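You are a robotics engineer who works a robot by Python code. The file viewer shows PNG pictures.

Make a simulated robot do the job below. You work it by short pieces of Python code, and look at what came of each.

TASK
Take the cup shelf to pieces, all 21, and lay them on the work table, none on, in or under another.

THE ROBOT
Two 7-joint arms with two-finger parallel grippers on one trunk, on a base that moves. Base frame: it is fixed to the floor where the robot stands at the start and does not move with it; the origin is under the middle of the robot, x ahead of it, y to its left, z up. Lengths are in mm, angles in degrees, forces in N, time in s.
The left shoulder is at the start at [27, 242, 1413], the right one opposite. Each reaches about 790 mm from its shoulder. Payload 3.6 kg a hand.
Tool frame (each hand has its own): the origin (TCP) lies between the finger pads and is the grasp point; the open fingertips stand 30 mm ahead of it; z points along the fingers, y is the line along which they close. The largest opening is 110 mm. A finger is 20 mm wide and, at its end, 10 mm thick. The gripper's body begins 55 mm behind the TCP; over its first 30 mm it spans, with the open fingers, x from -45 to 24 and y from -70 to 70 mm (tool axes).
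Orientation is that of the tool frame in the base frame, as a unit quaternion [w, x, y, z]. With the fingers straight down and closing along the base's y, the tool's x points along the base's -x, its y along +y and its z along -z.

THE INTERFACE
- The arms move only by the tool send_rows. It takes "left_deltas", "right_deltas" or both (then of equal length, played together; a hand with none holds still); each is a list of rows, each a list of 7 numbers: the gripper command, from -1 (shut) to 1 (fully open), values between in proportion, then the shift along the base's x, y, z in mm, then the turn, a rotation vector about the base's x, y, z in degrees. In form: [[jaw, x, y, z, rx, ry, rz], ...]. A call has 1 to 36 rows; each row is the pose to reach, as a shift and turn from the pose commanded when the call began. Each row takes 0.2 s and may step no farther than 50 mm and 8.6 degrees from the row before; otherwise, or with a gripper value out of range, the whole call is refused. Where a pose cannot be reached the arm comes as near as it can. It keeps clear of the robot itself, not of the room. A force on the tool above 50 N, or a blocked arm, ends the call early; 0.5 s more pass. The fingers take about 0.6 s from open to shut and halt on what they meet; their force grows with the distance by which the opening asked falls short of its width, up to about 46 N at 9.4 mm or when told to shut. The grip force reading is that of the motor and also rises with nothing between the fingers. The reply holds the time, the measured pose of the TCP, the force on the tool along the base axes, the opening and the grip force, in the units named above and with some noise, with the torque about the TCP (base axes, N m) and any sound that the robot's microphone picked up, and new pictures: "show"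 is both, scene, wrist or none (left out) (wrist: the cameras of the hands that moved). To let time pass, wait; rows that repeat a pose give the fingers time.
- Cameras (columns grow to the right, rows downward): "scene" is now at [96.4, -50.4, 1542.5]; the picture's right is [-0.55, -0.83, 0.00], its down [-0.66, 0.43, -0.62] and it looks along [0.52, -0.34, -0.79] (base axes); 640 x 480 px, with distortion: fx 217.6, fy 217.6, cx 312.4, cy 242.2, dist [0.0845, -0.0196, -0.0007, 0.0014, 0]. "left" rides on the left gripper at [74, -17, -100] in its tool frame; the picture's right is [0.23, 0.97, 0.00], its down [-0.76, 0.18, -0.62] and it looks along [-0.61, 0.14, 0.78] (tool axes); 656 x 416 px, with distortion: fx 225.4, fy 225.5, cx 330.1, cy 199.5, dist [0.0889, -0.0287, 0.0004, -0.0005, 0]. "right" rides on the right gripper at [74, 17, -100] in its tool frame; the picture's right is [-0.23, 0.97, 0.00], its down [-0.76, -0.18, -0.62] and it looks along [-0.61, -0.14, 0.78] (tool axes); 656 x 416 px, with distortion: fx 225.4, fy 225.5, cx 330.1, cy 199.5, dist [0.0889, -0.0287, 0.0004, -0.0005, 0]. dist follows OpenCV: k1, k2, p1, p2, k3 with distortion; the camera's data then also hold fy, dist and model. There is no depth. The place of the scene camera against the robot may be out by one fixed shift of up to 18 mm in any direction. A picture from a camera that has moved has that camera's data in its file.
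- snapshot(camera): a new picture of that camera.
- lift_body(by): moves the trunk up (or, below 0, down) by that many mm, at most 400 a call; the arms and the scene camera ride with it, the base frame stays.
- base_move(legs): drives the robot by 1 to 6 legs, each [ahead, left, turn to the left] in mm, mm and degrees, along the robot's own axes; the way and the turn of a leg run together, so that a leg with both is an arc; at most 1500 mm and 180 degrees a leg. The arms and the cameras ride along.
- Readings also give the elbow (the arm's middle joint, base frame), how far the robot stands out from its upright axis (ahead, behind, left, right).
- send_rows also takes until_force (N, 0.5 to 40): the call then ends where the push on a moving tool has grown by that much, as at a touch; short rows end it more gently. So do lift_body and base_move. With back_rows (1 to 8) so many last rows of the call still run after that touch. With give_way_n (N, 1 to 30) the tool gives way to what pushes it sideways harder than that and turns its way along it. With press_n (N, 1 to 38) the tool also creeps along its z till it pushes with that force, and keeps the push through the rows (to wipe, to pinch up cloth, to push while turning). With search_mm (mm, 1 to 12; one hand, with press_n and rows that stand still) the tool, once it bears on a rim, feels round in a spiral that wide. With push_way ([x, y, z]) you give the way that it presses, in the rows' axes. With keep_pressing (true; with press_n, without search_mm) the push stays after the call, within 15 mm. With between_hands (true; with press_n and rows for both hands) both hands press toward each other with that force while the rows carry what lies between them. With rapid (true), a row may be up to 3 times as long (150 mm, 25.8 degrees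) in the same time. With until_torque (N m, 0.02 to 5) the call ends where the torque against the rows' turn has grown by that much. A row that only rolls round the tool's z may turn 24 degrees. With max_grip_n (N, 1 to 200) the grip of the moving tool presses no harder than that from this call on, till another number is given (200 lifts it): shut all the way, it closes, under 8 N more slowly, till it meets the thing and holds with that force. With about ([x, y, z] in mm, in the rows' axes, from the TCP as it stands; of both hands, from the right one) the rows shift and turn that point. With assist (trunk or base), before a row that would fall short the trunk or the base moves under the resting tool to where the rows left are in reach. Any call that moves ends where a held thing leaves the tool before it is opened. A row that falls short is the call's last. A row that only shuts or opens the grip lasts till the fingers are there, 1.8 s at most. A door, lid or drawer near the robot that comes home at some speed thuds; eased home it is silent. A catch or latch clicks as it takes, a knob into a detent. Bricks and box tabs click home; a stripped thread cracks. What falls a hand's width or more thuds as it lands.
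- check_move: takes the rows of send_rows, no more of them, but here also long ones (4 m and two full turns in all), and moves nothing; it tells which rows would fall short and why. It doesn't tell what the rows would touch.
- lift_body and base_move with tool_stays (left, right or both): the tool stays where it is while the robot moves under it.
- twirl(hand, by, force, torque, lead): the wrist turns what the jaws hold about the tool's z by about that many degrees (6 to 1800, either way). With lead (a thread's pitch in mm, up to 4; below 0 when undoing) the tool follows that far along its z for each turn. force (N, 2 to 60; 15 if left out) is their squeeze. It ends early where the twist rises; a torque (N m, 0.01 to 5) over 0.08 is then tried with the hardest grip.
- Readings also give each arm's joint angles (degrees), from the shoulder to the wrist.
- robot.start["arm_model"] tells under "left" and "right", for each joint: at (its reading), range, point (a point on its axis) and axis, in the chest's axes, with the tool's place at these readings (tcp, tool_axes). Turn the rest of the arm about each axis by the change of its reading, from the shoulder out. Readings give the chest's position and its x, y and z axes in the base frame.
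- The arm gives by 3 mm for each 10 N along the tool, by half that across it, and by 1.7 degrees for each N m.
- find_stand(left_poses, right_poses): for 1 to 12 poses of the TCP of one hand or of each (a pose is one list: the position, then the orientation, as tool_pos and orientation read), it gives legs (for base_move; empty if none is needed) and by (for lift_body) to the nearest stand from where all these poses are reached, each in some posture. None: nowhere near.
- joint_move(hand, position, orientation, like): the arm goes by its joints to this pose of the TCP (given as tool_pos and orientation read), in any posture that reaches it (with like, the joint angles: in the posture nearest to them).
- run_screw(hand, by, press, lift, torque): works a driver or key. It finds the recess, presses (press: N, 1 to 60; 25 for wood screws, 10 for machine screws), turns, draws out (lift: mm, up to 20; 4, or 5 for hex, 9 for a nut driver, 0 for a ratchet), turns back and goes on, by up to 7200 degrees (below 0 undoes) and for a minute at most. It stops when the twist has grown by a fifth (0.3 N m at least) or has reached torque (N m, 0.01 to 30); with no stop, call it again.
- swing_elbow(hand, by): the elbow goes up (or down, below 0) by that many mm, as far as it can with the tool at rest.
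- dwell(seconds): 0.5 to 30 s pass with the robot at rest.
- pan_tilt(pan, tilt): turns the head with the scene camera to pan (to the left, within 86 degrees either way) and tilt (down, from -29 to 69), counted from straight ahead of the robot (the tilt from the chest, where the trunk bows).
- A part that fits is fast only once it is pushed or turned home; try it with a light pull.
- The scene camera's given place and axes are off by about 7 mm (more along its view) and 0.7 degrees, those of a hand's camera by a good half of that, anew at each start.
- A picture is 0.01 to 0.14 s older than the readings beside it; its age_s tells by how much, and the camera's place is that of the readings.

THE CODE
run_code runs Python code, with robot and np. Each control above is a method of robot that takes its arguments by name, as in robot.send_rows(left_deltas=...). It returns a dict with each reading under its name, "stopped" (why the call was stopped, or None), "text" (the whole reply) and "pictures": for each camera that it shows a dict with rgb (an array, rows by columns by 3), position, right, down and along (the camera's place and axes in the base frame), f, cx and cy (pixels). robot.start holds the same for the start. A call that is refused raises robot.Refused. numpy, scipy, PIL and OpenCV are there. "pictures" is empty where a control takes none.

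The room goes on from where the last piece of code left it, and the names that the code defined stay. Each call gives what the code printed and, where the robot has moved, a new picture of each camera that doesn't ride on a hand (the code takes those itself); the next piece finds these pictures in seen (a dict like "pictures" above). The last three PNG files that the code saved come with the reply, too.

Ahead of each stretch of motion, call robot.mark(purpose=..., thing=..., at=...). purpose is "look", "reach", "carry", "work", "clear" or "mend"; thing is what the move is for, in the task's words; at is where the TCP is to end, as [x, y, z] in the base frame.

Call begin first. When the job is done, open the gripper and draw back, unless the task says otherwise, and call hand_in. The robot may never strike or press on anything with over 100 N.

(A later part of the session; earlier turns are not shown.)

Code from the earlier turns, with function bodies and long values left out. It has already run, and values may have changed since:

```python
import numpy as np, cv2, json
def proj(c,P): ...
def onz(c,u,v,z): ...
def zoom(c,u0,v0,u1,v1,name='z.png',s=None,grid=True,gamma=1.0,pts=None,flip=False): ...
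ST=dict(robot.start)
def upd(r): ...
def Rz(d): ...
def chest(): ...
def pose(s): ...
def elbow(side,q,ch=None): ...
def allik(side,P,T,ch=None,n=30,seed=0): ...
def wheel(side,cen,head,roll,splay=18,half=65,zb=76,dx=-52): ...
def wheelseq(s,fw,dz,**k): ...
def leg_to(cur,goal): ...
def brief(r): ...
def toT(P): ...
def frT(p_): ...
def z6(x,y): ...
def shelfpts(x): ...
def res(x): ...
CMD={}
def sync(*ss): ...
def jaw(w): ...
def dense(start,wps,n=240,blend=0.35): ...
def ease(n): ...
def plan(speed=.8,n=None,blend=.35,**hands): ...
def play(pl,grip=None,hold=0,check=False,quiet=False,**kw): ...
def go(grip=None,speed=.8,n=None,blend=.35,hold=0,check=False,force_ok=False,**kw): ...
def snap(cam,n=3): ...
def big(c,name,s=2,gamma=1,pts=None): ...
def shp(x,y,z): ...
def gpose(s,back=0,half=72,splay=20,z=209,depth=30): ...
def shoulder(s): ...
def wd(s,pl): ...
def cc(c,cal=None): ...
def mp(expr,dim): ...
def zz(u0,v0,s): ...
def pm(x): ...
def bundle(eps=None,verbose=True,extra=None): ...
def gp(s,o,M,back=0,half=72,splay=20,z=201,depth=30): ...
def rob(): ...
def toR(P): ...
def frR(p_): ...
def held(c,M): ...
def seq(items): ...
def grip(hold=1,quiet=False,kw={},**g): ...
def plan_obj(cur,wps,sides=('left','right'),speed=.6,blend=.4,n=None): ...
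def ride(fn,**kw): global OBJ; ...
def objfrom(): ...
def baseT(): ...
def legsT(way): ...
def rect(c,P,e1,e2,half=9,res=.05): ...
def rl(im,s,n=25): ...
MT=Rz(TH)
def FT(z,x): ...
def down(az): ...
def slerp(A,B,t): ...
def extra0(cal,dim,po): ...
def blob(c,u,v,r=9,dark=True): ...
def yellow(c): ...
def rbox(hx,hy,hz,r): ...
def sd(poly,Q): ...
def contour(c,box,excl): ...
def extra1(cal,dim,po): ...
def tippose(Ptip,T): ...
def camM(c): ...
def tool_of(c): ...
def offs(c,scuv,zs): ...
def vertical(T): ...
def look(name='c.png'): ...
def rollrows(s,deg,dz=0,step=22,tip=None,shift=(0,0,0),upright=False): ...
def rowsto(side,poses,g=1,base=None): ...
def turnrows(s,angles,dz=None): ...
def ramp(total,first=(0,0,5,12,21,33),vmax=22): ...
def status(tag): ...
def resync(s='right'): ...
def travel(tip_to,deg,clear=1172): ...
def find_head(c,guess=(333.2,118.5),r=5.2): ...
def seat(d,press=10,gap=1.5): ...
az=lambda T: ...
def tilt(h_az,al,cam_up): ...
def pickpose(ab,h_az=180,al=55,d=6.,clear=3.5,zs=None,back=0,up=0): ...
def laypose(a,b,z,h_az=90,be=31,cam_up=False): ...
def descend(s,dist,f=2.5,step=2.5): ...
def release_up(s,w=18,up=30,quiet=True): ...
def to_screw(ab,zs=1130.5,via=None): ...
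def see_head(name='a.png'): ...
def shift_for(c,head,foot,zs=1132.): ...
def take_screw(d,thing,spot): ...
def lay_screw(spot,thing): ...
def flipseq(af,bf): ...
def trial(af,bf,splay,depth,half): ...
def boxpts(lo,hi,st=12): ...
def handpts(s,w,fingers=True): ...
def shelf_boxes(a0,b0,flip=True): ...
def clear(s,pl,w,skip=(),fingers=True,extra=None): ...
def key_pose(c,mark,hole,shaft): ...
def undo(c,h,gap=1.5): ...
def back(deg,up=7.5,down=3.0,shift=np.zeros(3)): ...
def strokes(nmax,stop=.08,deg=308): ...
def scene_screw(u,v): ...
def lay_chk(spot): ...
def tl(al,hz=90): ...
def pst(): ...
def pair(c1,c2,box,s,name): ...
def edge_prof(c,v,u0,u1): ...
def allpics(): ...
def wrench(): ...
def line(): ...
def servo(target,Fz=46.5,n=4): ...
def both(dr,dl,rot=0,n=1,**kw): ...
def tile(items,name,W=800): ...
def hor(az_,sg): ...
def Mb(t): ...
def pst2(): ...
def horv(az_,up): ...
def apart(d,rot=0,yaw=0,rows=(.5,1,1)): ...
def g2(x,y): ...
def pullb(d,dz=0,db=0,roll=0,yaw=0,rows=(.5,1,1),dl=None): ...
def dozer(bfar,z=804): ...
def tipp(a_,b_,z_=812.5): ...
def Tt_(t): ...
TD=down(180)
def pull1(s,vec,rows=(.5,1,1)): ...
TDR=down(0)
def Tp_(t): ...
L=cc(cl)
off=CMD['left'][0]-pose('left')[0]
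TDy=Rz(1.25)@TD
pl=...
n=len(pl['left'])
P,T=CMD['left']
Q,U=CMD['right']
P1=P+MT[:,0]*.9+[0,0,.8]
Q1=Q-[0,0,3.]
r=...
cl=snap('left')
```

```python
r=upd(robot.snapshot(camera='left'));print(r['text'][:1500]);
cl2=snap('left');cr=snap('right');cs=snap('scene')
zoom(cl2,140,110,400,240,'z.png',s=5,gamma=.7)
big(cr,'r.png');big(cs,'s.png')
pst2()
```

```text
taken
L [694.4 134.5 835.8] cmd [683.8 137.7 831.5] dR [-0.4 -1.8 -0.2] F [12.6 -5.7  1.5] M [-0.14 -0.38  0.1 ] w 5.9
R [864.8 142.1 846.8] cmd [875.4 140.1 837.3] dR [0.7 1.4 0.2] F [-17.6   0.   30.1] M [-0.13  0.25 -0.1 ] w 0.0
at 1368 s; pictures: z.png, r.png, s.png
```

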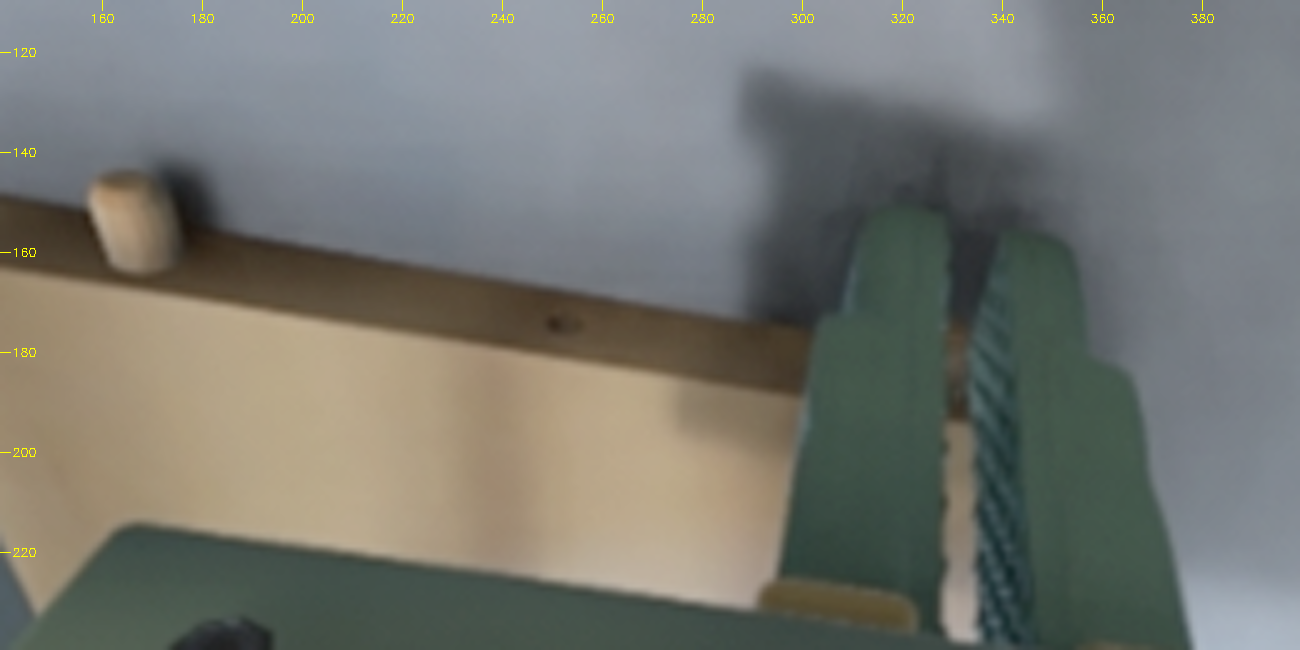

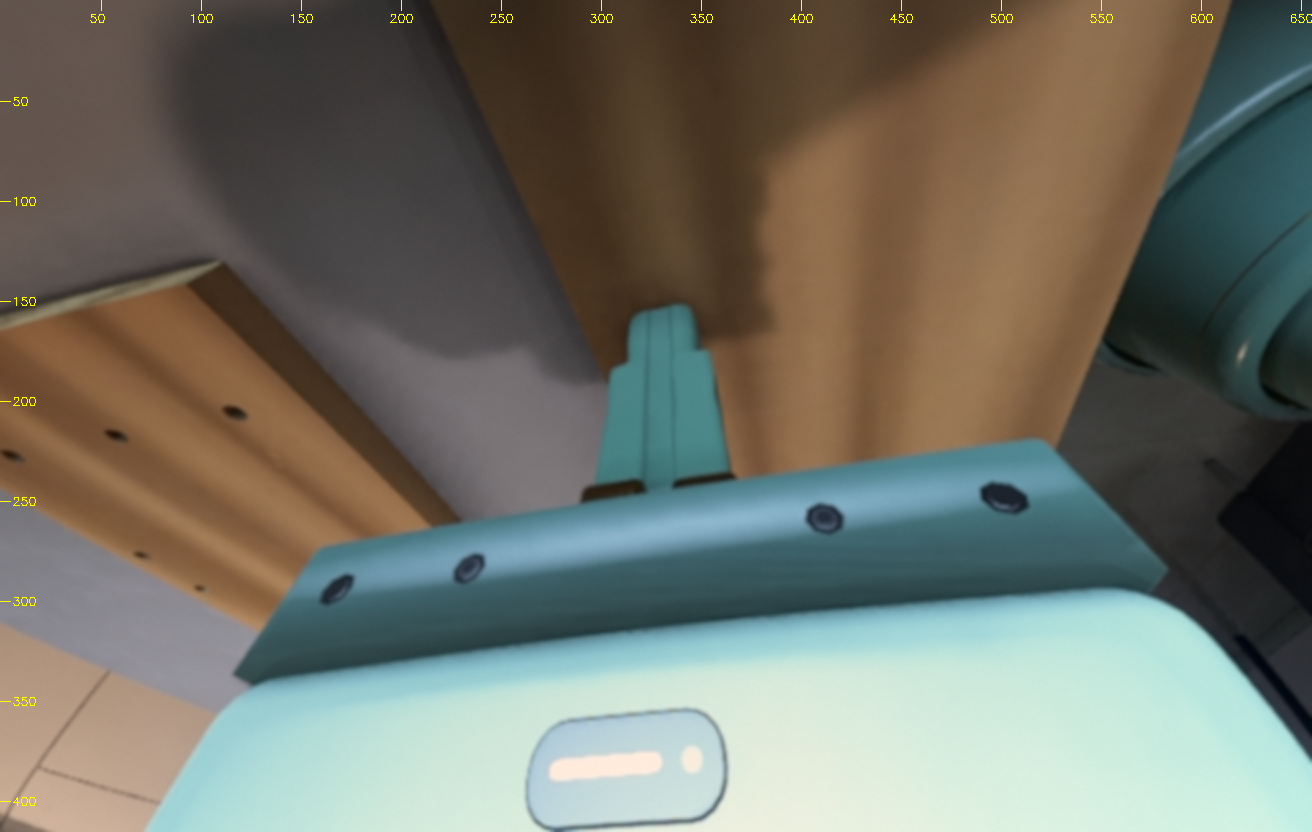

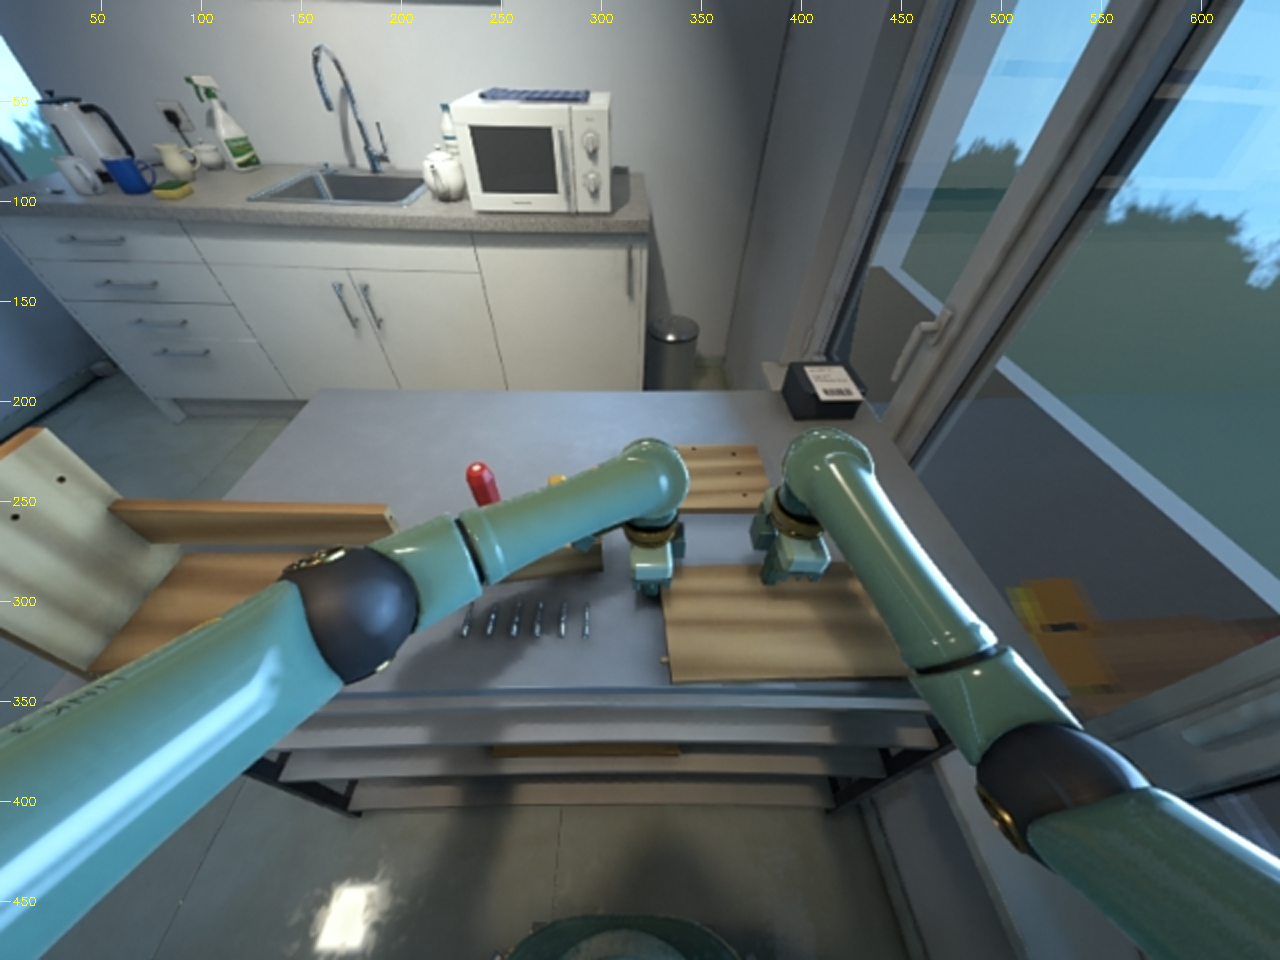

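```python
r=upd(robot.dwell(seconds=.5));print(r['clock']);pst2()
cl3=snap('left')
zoom(cl3,270,130,400,240,'z.png',s=8,gamma=.7)
L=cc(cl3)
print(toT(onz(L,331,193.5,817)).round(1),toT(onz(L,200,171.5,817)).round(1))
```

```text
1368.8
L [683.6 137.8 835.7] cmd [683.8 137.7 831.5] dR [-0.2 -0.   0. ] F [0.2 0.5 0.5] M [ 0.01 -0.02  0.01] w 0.1
R [870.6 142.6 845.9] cmd [875.4 140.1 837.3] dR [0.8 0.7 0.2] F [-6.  -0.9 33.2] M [-0.04 -0.09 -0.08] w 0.0
[695.7 140.8 817. ] [698.8  58.4 817. ]
at 1369 s; pictures: scene, z.png
```

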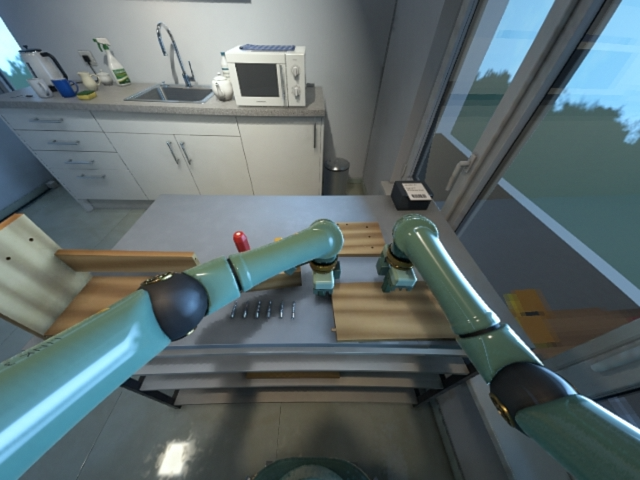

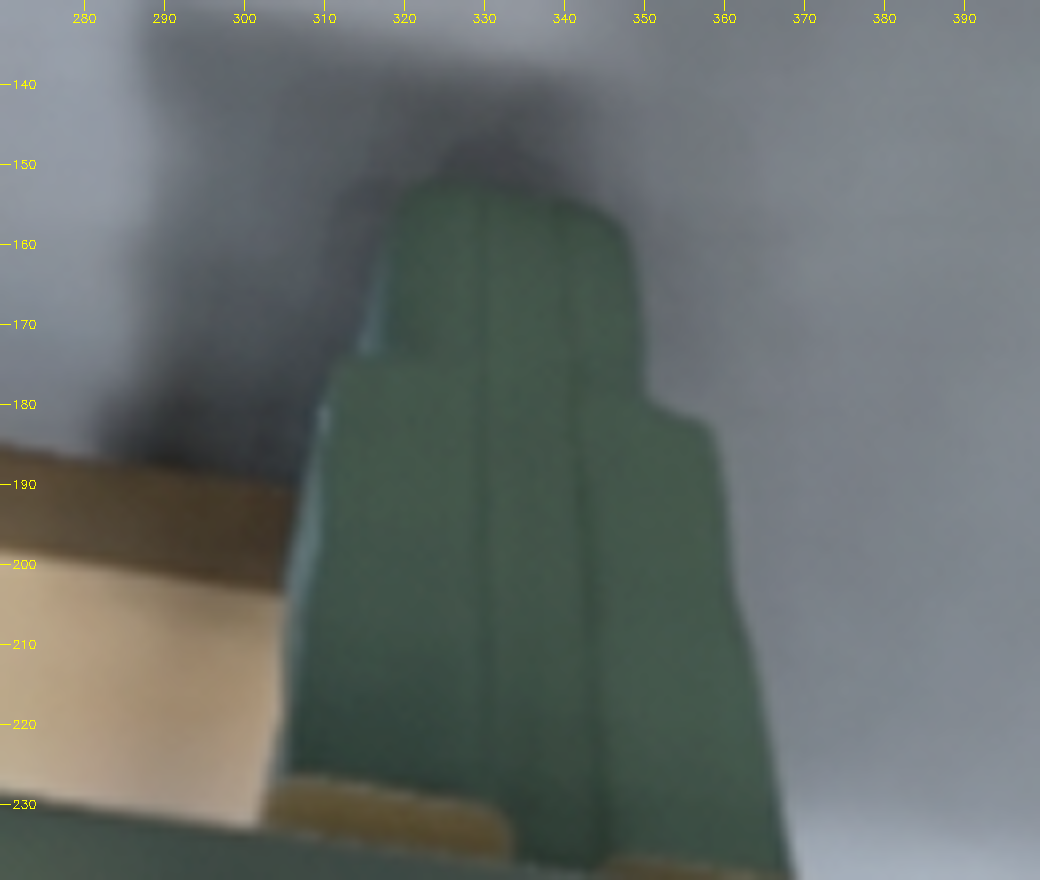

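```python
zoom(cl3,130,130,330,230,'z.png',s=7,gamma=.7)
L=cc(cl3)
for u,v in[(271,198.8),(304,203.8)]: print(toT(onz(L,u,v,817)).round(1))
cr2=snap('right')
import cv2
a_=cr['rgb'];b_=cr2['rgb']
zoom(cr2,200,0,620,240,'r.png',s=3,gamma=.7)
print(robot.start['text'][:3000])
```

```text
[710.2 101.9 817. ]
[709.1 124.6 817. ]
clock: 0.0
left_tool_pos: [471.3, 355.7, 1274.4]
left_orientation: [0.0, 0.0, 1.0, 0.001]
left_force: [0.9, 0.3, -0.6]
left_torque: [-0.02, -0.02, -0.02]
left_gripper_width: 110.1
left_grasp_force: 0.1
left_joint angles: [86.4, 56.9, -74.2, 91.3, 133.0, -127.5, 79.1]
left_elbow: [222.4, 490.1, 1403.4]
right_tool_pos: [139.5, -578.9, 1166.8]
right_orientation: [0.0, 0.0, 1.0, 0.001]
right_force: [-0.4, 0.1, 0.2]
right_torque: [0.01, 0.03, 0.0]
right_gripper_width: 109.9
right_grasp_force: 0.2
right_joint angles: [70.1, 14.1, 92.1, 117.9, 61.3, 127.8, 3.9]
right_elbow: [303.6, -350.8, 1302.9]
trunk travel left (down, up): [-527.0, 236.0]
robot x, y, heading: [0.3, -0.8, -0.2]
stands out: [523.0, 288.0, 558.0, 650.0]
chest position: [8.2, 0.0, 1413.4]
chest axes: [[0.9998, 0.0, -0.0205], [0.0, 1.0, 0.0], [0.0205, 0.0, 0.9998]]
head pan, tilt: [-33.4, 51.7]
at 1369 s; pictures: z.png, r.png
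```

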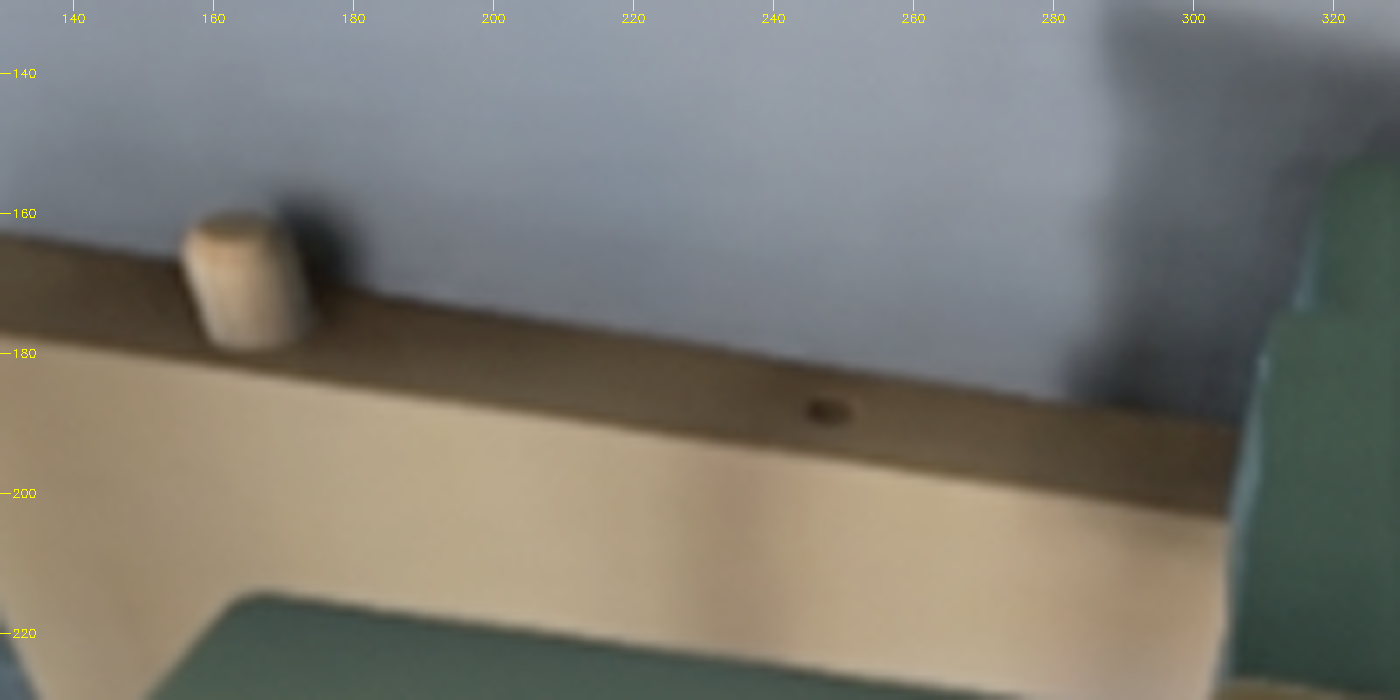

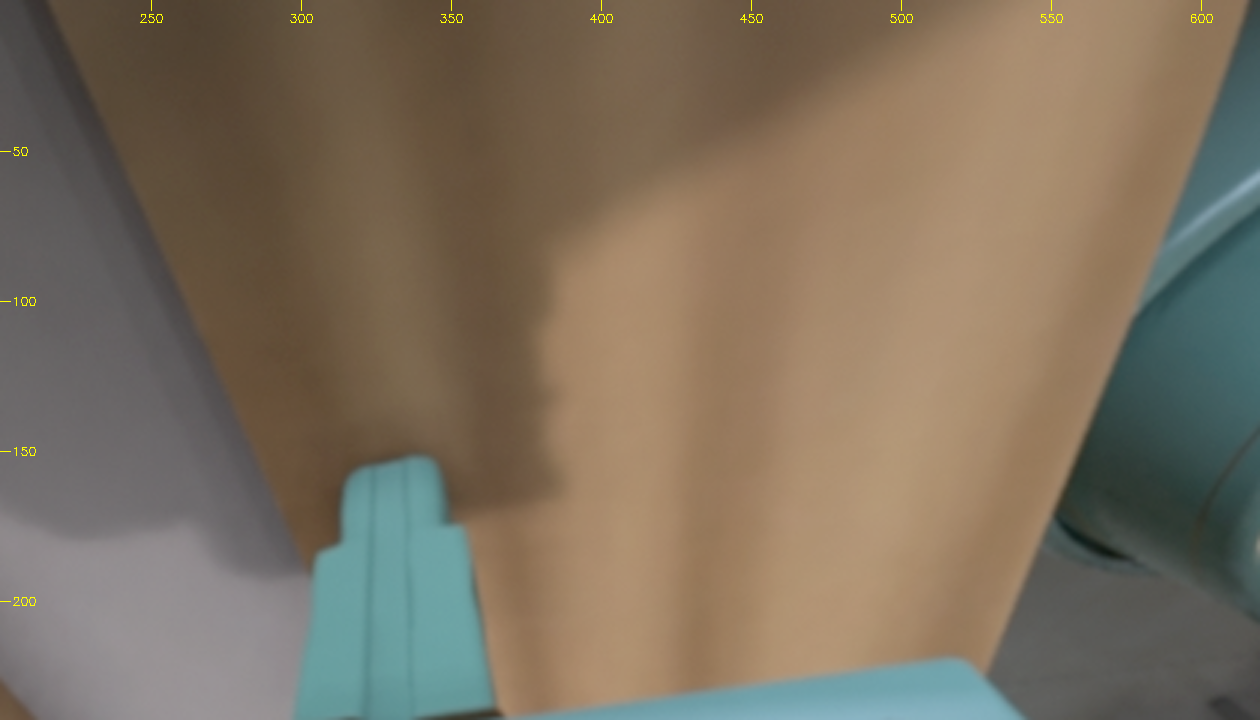

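```python
robot.mark(purpose='mend',thing='dowel',at=frT([712,137,835]).tolist())
P,T=CMD['left'];Q,U=CMD['right']
f=ease(5)[0]
fl=[0,0,.25,.7,1]
pl={'left':[(P+MT[:,0]*28*t,T) for t in fl],'right':[(Q+(MT[:,0]*28+MT[:,1]*1.0-[0,0,1.5])*t,U) for t in f]}
r=play(pl,grip={'left':[jaw(18)]},quiet=True);print(r['stopped']);pst2()
cl=snap('left');zoom(cl,130,130,400,230,'z.png',s=5,gamma=.7)
```

```text
stopped in row 3 (right hand): the force on the tool passed its limit at 78 N (the readings are from after the stop); the commanded pose is now the measured one
L [686.4 137.9 833.8] cmd [686.4 137.9 833.8] dR [0. 0. 0.] F [ 0.1 -0.5  0.5] M [ 0.05 -0.05 -0.01] w 18.1
R [875.  144.3 846.1] cmd [875.  144.3 846.1] dR [0. 0. 0.] F [0.8 2.3 3.2] M [ 0.1  -0.07  0.02] w 0.0
at 1370 s; hardest force stop 78 N; pictures: scene, z.png
```

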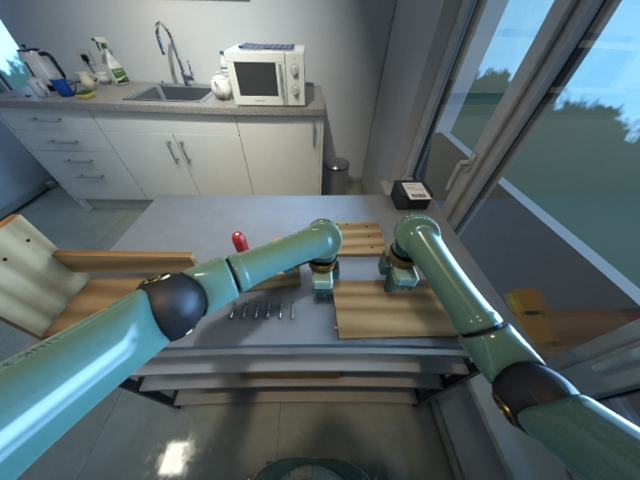

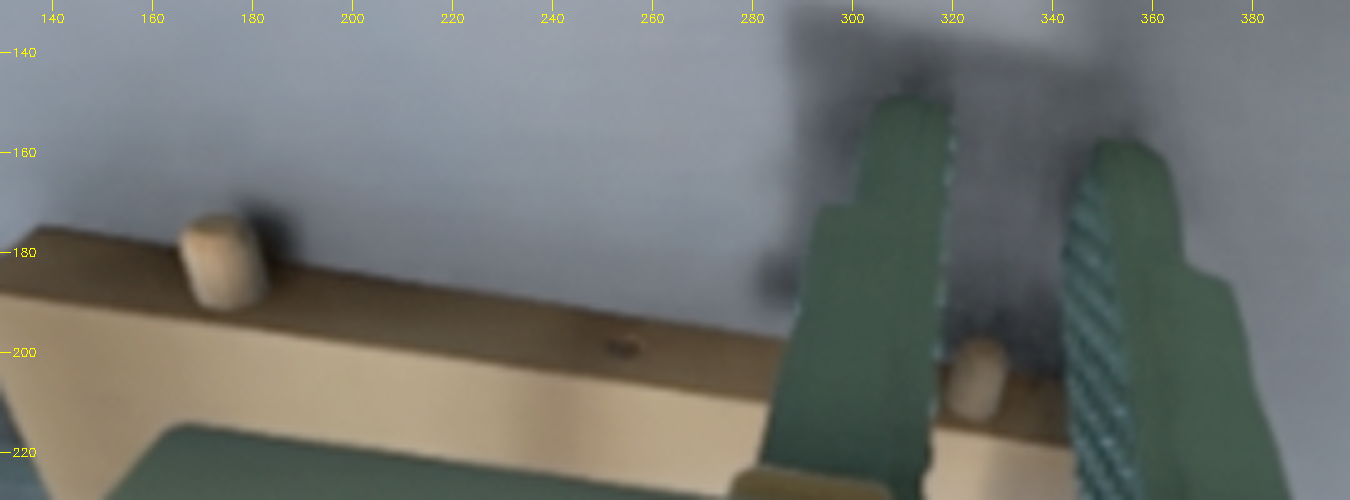

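```python
print(r['text'])
print(wd('left',[CMD['left']]),wd('right',[CMD['right']]))
L=cc(cl)
for nm,(u,v),z in [('edge',(132,188.5),817),('edge',(200,197.5),817),('edge',(282,209.5),817),('edge',(342,218.5),817),('tip back',(325.7,200.5),809),('tip front',(172.5,175),809)]: print(nm,toT(onz(L,u,v,z)).round(1))
print(ease(5))
cs=snap('scene');big(cs,'s.png')
```

```text
clock: 1369.7
left_tool_pos: [1055.4, -771.3, 833.8]
left_orientation: [0.0, 0.124, 0.992, -0.001]
left_force: [0.0, -0.5, 0.5]
left_torque: [0.04, -0.06, -0.01]
left_gripper_width: 18.1
left_grasp_force: 0.1
left_joint angles: [65.1, -2.0, -74.1, 58.3, 87.4, -104.5, 1.0]
left_elbow: [791.1, -877.8, 1057.4]
right_tool_pos: [1238.9, -815.2, 846.1]
right_orientation: [-0.01, 0.991, -0.132, -0.005]
right_force: [1.4, 2.0, 3.2]
right_torque: [0.08, -0.09, 0.02]
right_gripper_width: 0.0
right_grasp_force: 0.0
right_joint angles: [38.4, 15.0, -23.5, 84.9, 77.2, -136.4, -16.6]
right_elbow: [1261.0, -1103.3, 970.7]
left joints allow a turn about the tool's z of: [170.0, -170.0]
right joints allow a turn about the tool's z of: [200.0, -150.0]
trunk travel left (down, up): [-332.0, 431.0]
robot x, y, heading: [894.2, -1253.8, 74.4]
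stands out: [569.0, 319.0, 299.0, 380.0]
chest position: [906.7, -1212.0, 1217.9]
chest axes: [[0.2662, 0.9564, -0.1205], [-0.9634, 0.2682, 0.0], [0.0323, 0.1161, 0.9927]]
head pan, tilt: [-0.1, 45.0]
stops so far: 4, the hardest at 78 N
stopped in row 3 (right hand): the force on the tool passed its limit at 78 N (the readings are from after the stop); the commanded pose is now the measured one
[553.] [484.]
edge [723.3  19.1 817. ]
edge [721.1  58.2 817. ]
edge [719.1 111.5 817. ]
edge [717.4 155.  817. ]
tip back [710.1 140.9 809. ]
tip front [713.   39.5 809. ]
(array([0.08, 0.33, 0.67, 0.92, 1.  ]), 1.6666666666666667)
at 1370 s; pictures: s.png
```

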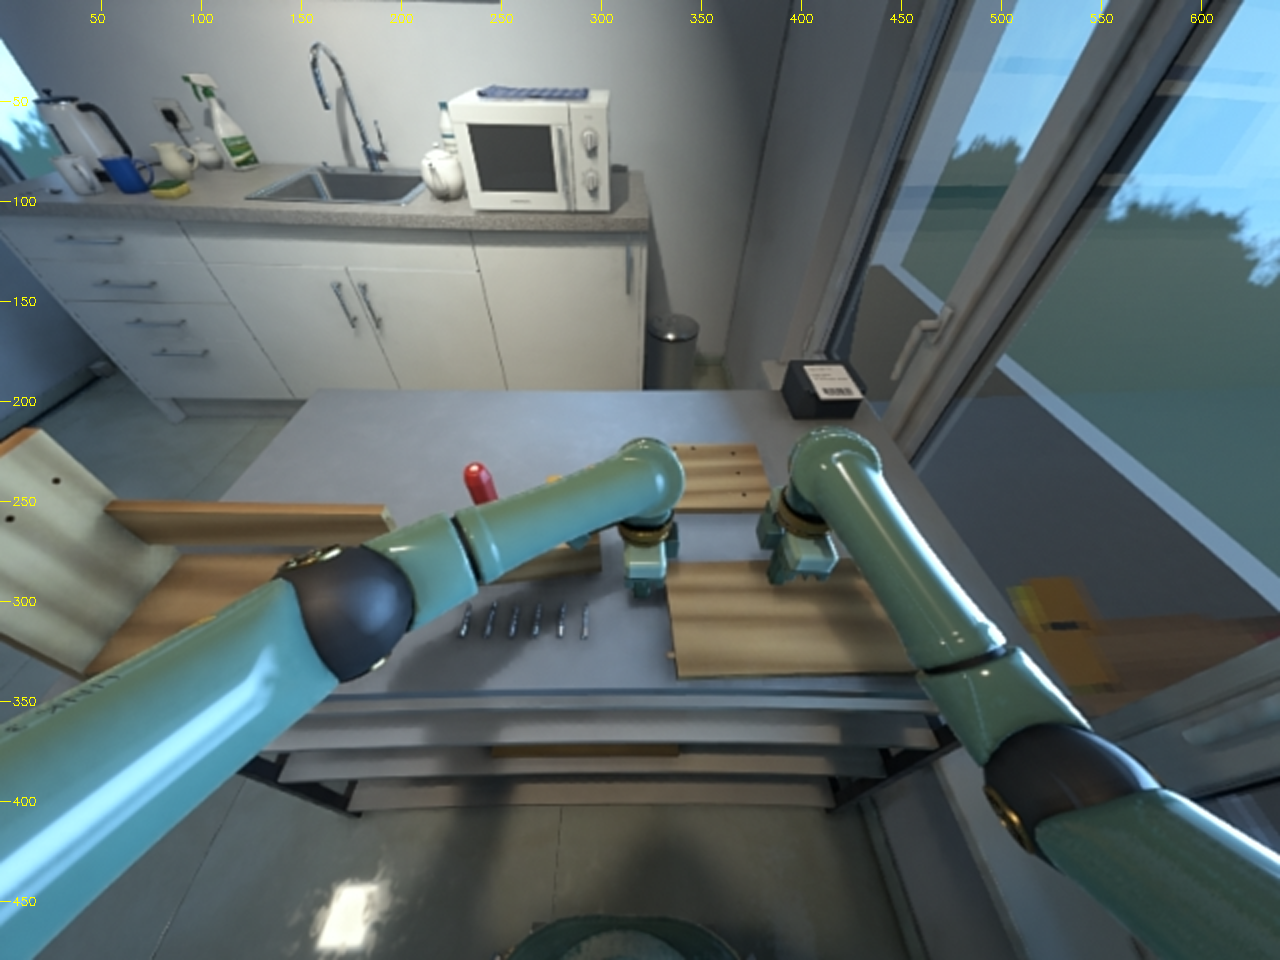

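```python
yawB=2.5
TDy=Rz(yawB)@TD;TDRy=Rz(yawB)@TDR
robot.mark(purpose='reach',thing='dowel',at=frT([1029,154,834]).tolist())
pl=plan(right=[(frT([877,144.5,862]),TDR),(frT([1000,152,864]),TDRy),(frT([1034,154.3,856]),TDRy)],left=[(frT([707,140.0,834.2]),TDy)],speed=.7)
print(len(pl['right']),play(pl,check=True),[toT(p).round().tolist() for p,_ in pl['right']])
n=len(pl['right'])
r=play(pl,grip={'right':[-1,-1]+[jaw(18)]*(n-2)},quiet=True);print(r['stopped']);pst2();print(ST['stands out'],toT(ST['right_elbow']).round())
cl=snap('left');cr=snap('right');zoom(cl,280,130,390,230,'l.png',s=7,gamma=.7);zoom(cr,270,110,520,220,'r.png',s=5,gamma=.7)
```

```text
7 every row is in reach [[876.0, 144.0, 855.0], [896.0, 146.0, 862.0], [931.0, 148.0, 863.0], [965.0, 150.0, 863.0], [1000.0, 152.0, 863.0], [1026.0, 154.0, 858.0], [1034.0, 154.0, 856.0]]
None
L [702.9 139.1 833.8] cmd [707.  140.  834.2] dR [-0.2 -0.   0.2] F [0.9 0.6 0.8] M [-0.01 -0.01 -0.02] w 18.1
R [1031.3  154.4  854.9] cmd [1034.   154.3  856. ] dR [-0.2  0.3 -0.1] F [-0.5 -0.5 -0.3] M [0. 0. 0.] w 18.0
[584.0, 319.0, 300.0, 473.0] [1043. -132.  999.]
at 1372 s; pictures: scene, l.png, r.png
```

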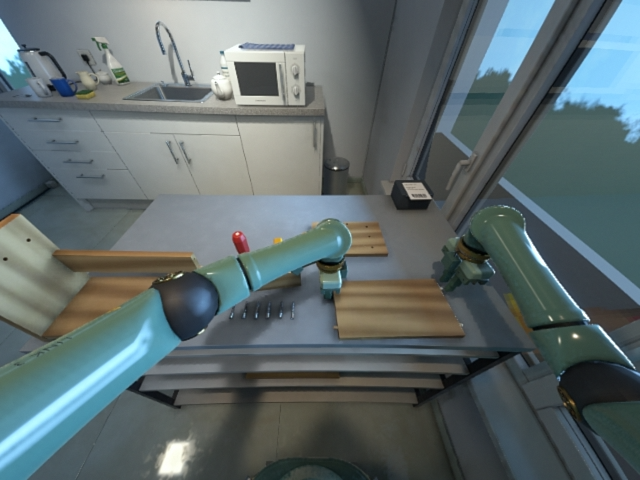

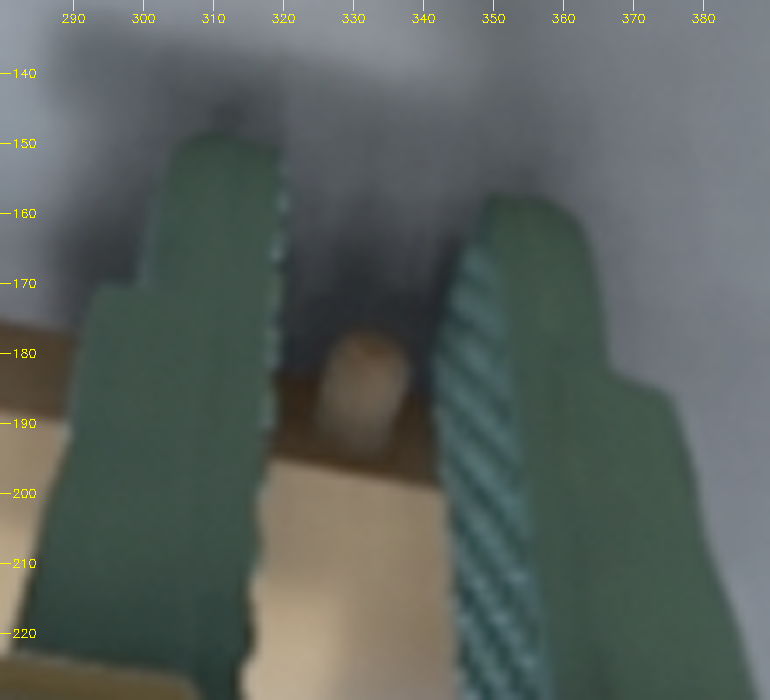

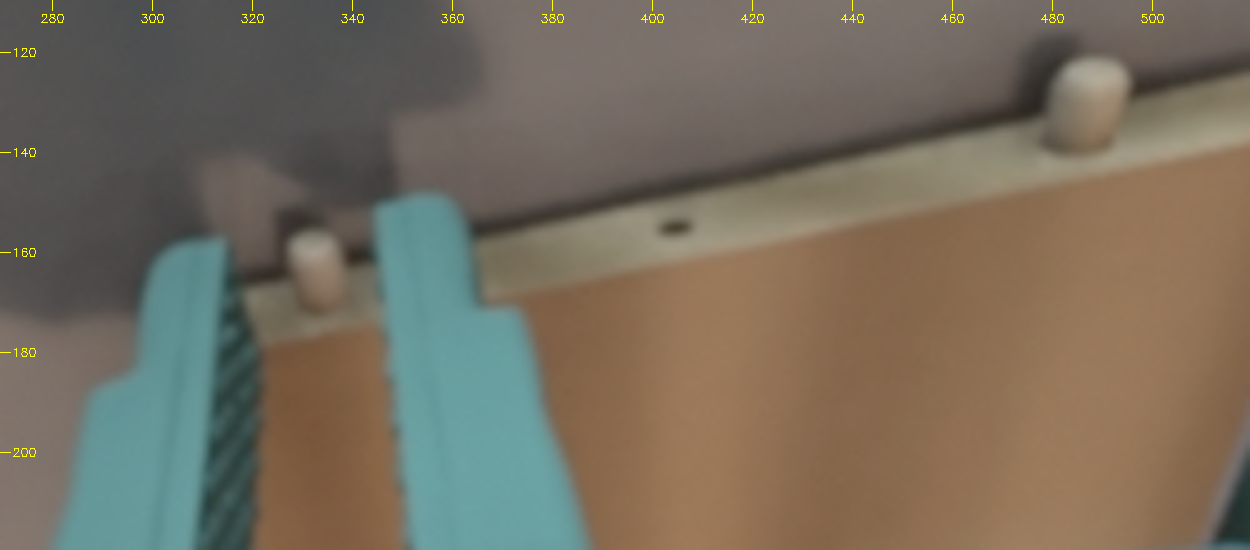

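```python
L=cc(cl);Rr=cc(cr)
for nm,(u,v),z in [('edge',(330,197.7),817),('edge',(281,189),817),('tip',(332,180),809)]: print('L',nm,toT(onz(L,u,v,z)).round(1))
for nm,(u,v),z in [('edge',(334,176.7),817),('edge',(400,163),817),('edge',(515,139.3),817),('bottom edge',(400,149.5),801),('tip',(332.5,158),809),('tip front',(488.5,123.5),809),('screw hole',(404.3,155),809)]: print('R',nm,toT(onz(Rr,u,v,z)).round(1))
# finger reference points in the tool frame
for s,c in(('left',L),('right',Rr)):
    P,T=c['tool'];print(s,[proj(c,P+T@np.array([10,y,30]))[0].round(1) for y in(-19,-9,9,19)])
print(np.array(cl['position']),toT(cl['tool'][0]),toT(cr['tool'][0]))
```

```text
L edge [717.9 142.7 817. ]
L edge [719.5 109.5 817. ]
L tip [708.8 141.6 809. ]
R edge [1020.2  157.2  817. ]
R edge [1022.5  109.7  817. ]
R edge [1025.6   39.5  817. ]
R bottom edge [1024.  106.  801.]
R tip [1031.2  156.2  809. ]
R tip front [1035.8   53.1  809. ]
R screw hole [1023.5  104.9  809. ]
left [array([305.1, 149.3]), array([320.4, 152.4]), array([347. , 157.8]), array([361.5, 160.7])]
right [array([304.4, 162.1]), array([319. , 159.1]), array([345.9, 153.4]), array([361.4, 150.1])]
[ 996.6 -775.3  935.1] [702.91 139.05 833.8 ] [1031.32  154.42  854.9 ]
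at 1372 s; pictures: none, as the robot has not moved
```

```python
P,T=CMD['left'];Q,U=CMD['right']
ax=Rz(yawB)@MT[:,0]
pl={'right':[(Q+np.array([0,0,-21.])*t-ax*s_,U) for t,s_ in[(.3,0),(.8,0),(1,1.),(1,3.5),(1,3.5)]],
    'left':[(P+(ax*5+MT[:,1]*1.0)*t,T) for t in(.1,.4,.8,1,1)]}
r=play(pl,quiet=True);print(r['stopped']);pst2()
cl=snap('left');cr=snap('right');zoom(cl,280,130,390,230,'l.png',s=7,gamma=.7);zoom(cr,280,130,390,230,'r.png',s=7,gamma=.7)
```

```text
None
L [709.7 138.8 833.1] cmd [712.  141.2 834.2] dR [-0.2 -0.   0.2] F [ 0.2 -0.6 -1.4] M [-0.03 -0.01 -0.02] w 18.1
R [1029.1  153.1  832. ] cmd [1030.5  154.1  835. ] dR [-0.2  0.3 -0.1] F [-0.2 -0.6 -0.2] M [ 0.02 -0.04  0.04] w 18.0
at 1374 s; pictures: scene, l.png, r.png
```

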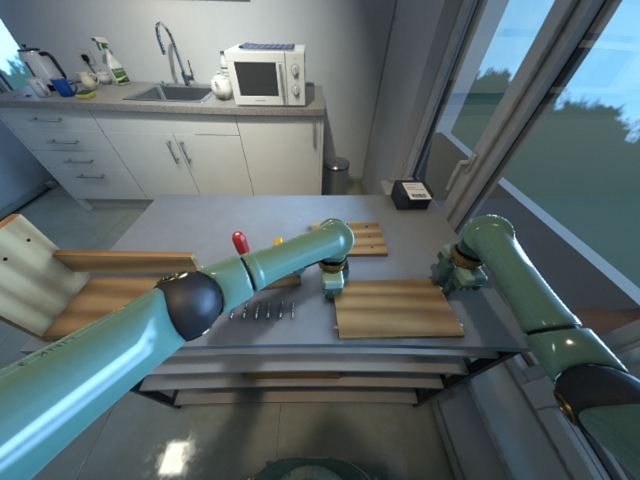

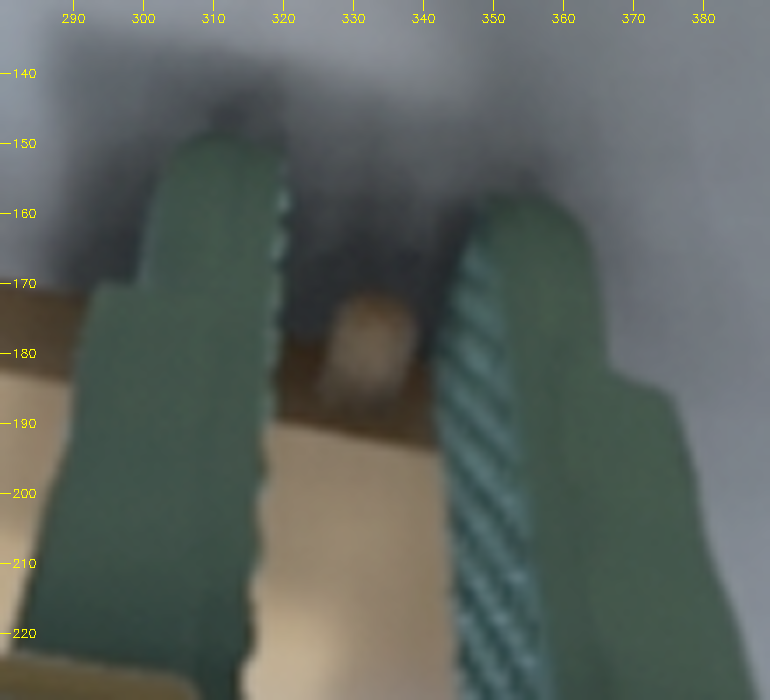

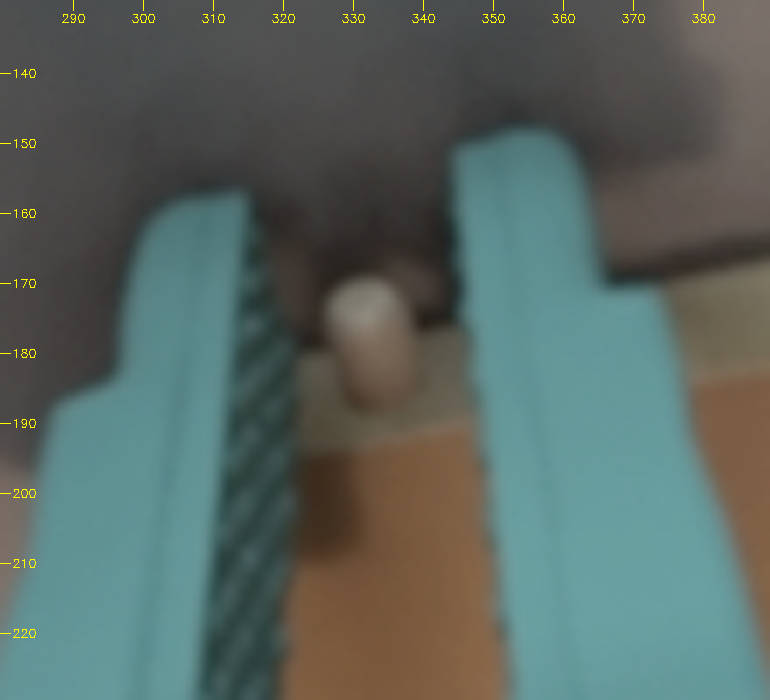

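```python
P,T=CMD['left'];Q,U=CMD['right']
pl={'right':[(Q+np.array([0,0,1.5])*min(1,t)-ax*2.*t,U) for t in(1,1.6,2.2)],
    'left':[(P+ax*2.*t+(MT[:,1]*1.0+[0,0,.7])*min(1,t),T) for t in(1,1.6,2.2)]}
r=play(pl,quiet=True,until_force=2.5);print(r['stopped']);pst2()
r=grip(left=-1,right=-1,quiet=True);print(r['stopped'],ST['left_grasp_force'],ST['right_grasp_force']);pst2()
cl=snap('left');cr=snap('right');zoom(cl,280,130,390,230,'l.png',s=7,gamma=.7);zoom(cr,280,130,390,230,'r.png',s=7,gamma=.7)
```

```text
stopped in row 3 (left hand): the force on the tool changed by as much as was asked; the commanded pose now lies on the row's line, as far along as the tool got
L [710.4 140.7 833. ] cmd [710.4 140.7 833. ] dR [0. 0. 0.] F [-0.6 -0.2 -0.4] M [0.01 0.   0.  ] w 18.1
R [1029.5  154.6  833.5] cmd [1029.5  154.6  833.5] dR [0. 0. 0.] F [-0.   1.1 -0.2] M [ 0.01 -0.01 -0.04] w 18.0
None 46.3 46.0
L [711.2 140.3 833.7] cmd [710.4 140.7 833. ] dR [-0.1  0.2 -0. ] F [-3.1  0.2 -0.4] M [-0.    0.08  0.01] w 6.1
R [1029.1  153.9  834. ] cmd [1029.5  154.6  833.5] dR [-0.1 -0.   0. ] F [ 1.8 -1.   0.1] M [-0.02 -0.1   0.  ] w 6.1
at 1375 s; pictures: scene, l.png, r.png
```

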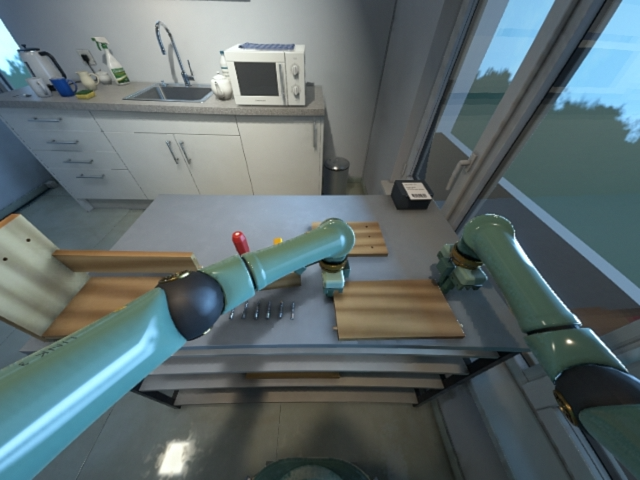

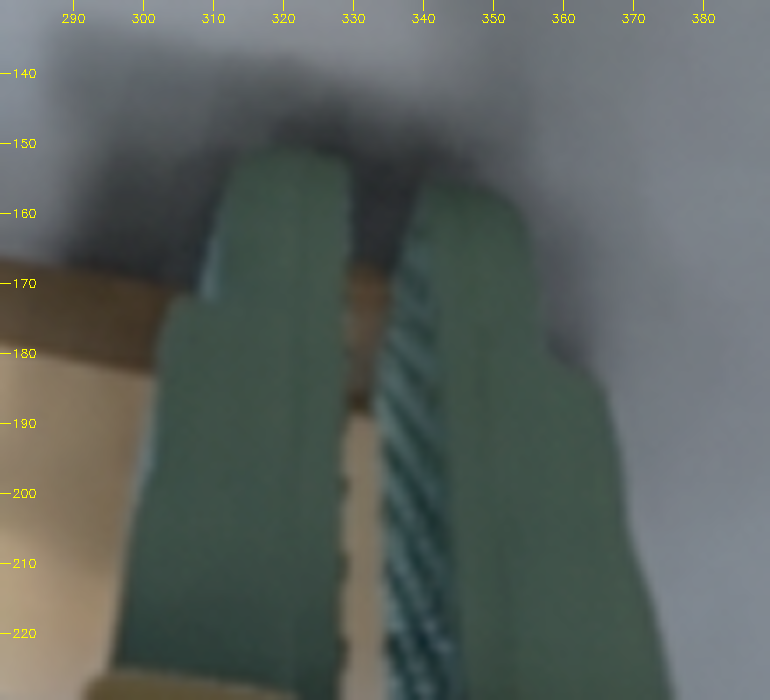

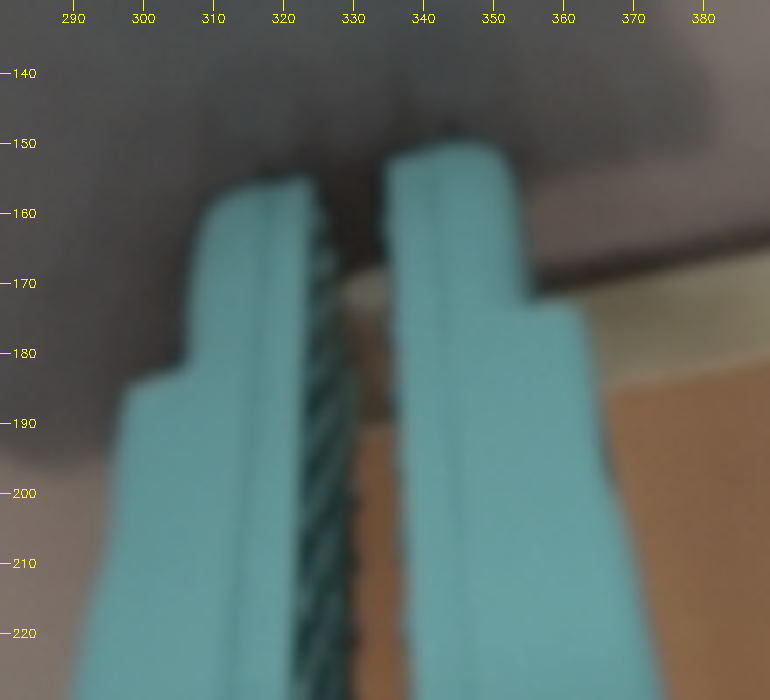

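```python
robot.mark(purpose='work',thing='dowel',at=frT([687,139.7,833]).tolist())
P,T=CMD['left'];Q,U=CMD['right']
t0=ST['clock']
r=play({'left':[(P-ax*24,T)],'right':[(Q+ax*24,U)]},quiet=True,show='wrist');print(t0,r['clock'],r['stopped']);pst2()
print([l for l in r['text'].split('\n') if 'sound' in l or 'heard' in l or 'stops' in l])
cl=snap('left');cr=snap('right');zoom(cl,270,130,400,250,'l.png',s=6,gamma=.7);zoom(cr,270,130,400,250,'r.png',s=6,gamma=.7)
```

```text
1375.4 1376.4 stopped in row 1 (left hand): the held thing left the tool; the commanded pose is now the measured one
L [686.2 137.7 833.9] cmd [686.2 137.7 833.9] dR [0. 0. 0.] F [-0.8  0.3 -1. ] M [0.01 0.   0.02] w 0.0
R [1050.7  155.3  833.5] cmd [1050.7  155.3  833.5] dR [0. 0. 0.] F [-0.1 -0.9 -0.3] M [-0.02  0.    0.06] w 6.1
['stops so far: 4, the hardest at 78 N']
at 1376 s; pictures: scene, l.png, r.png
```

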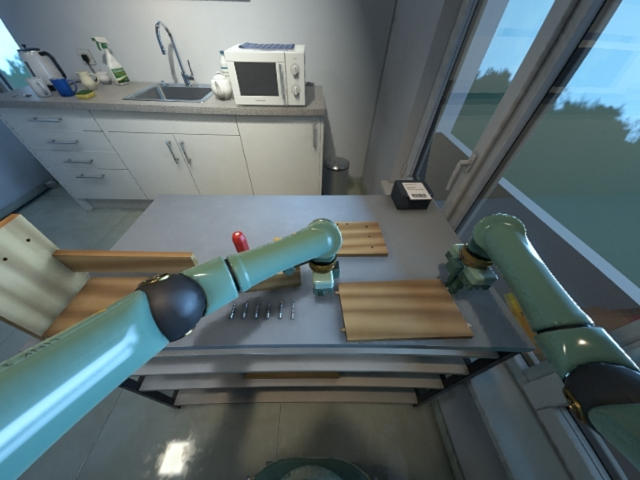

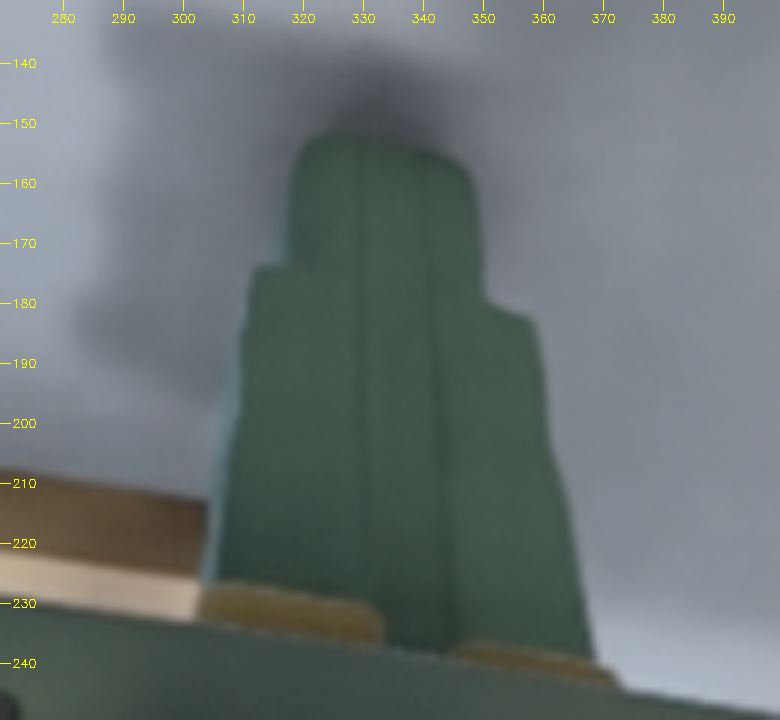

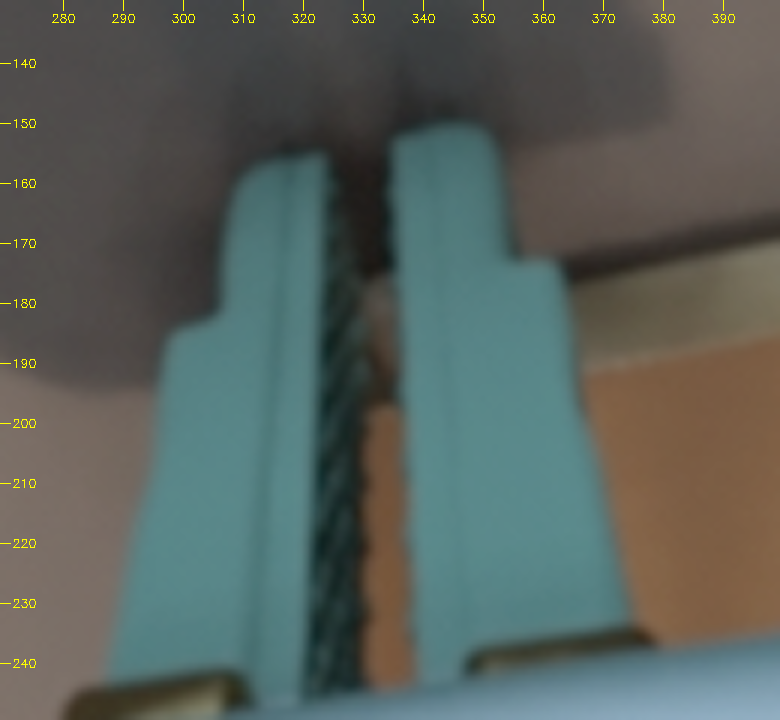

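```python
cs=snap('scene',8)
zoom(cs,310,265,370,345,'s.png',s=14,gamma=.8)
big(cl,'l.png')
```

```text
at 1376 s; pictures: s.png, l.png
```

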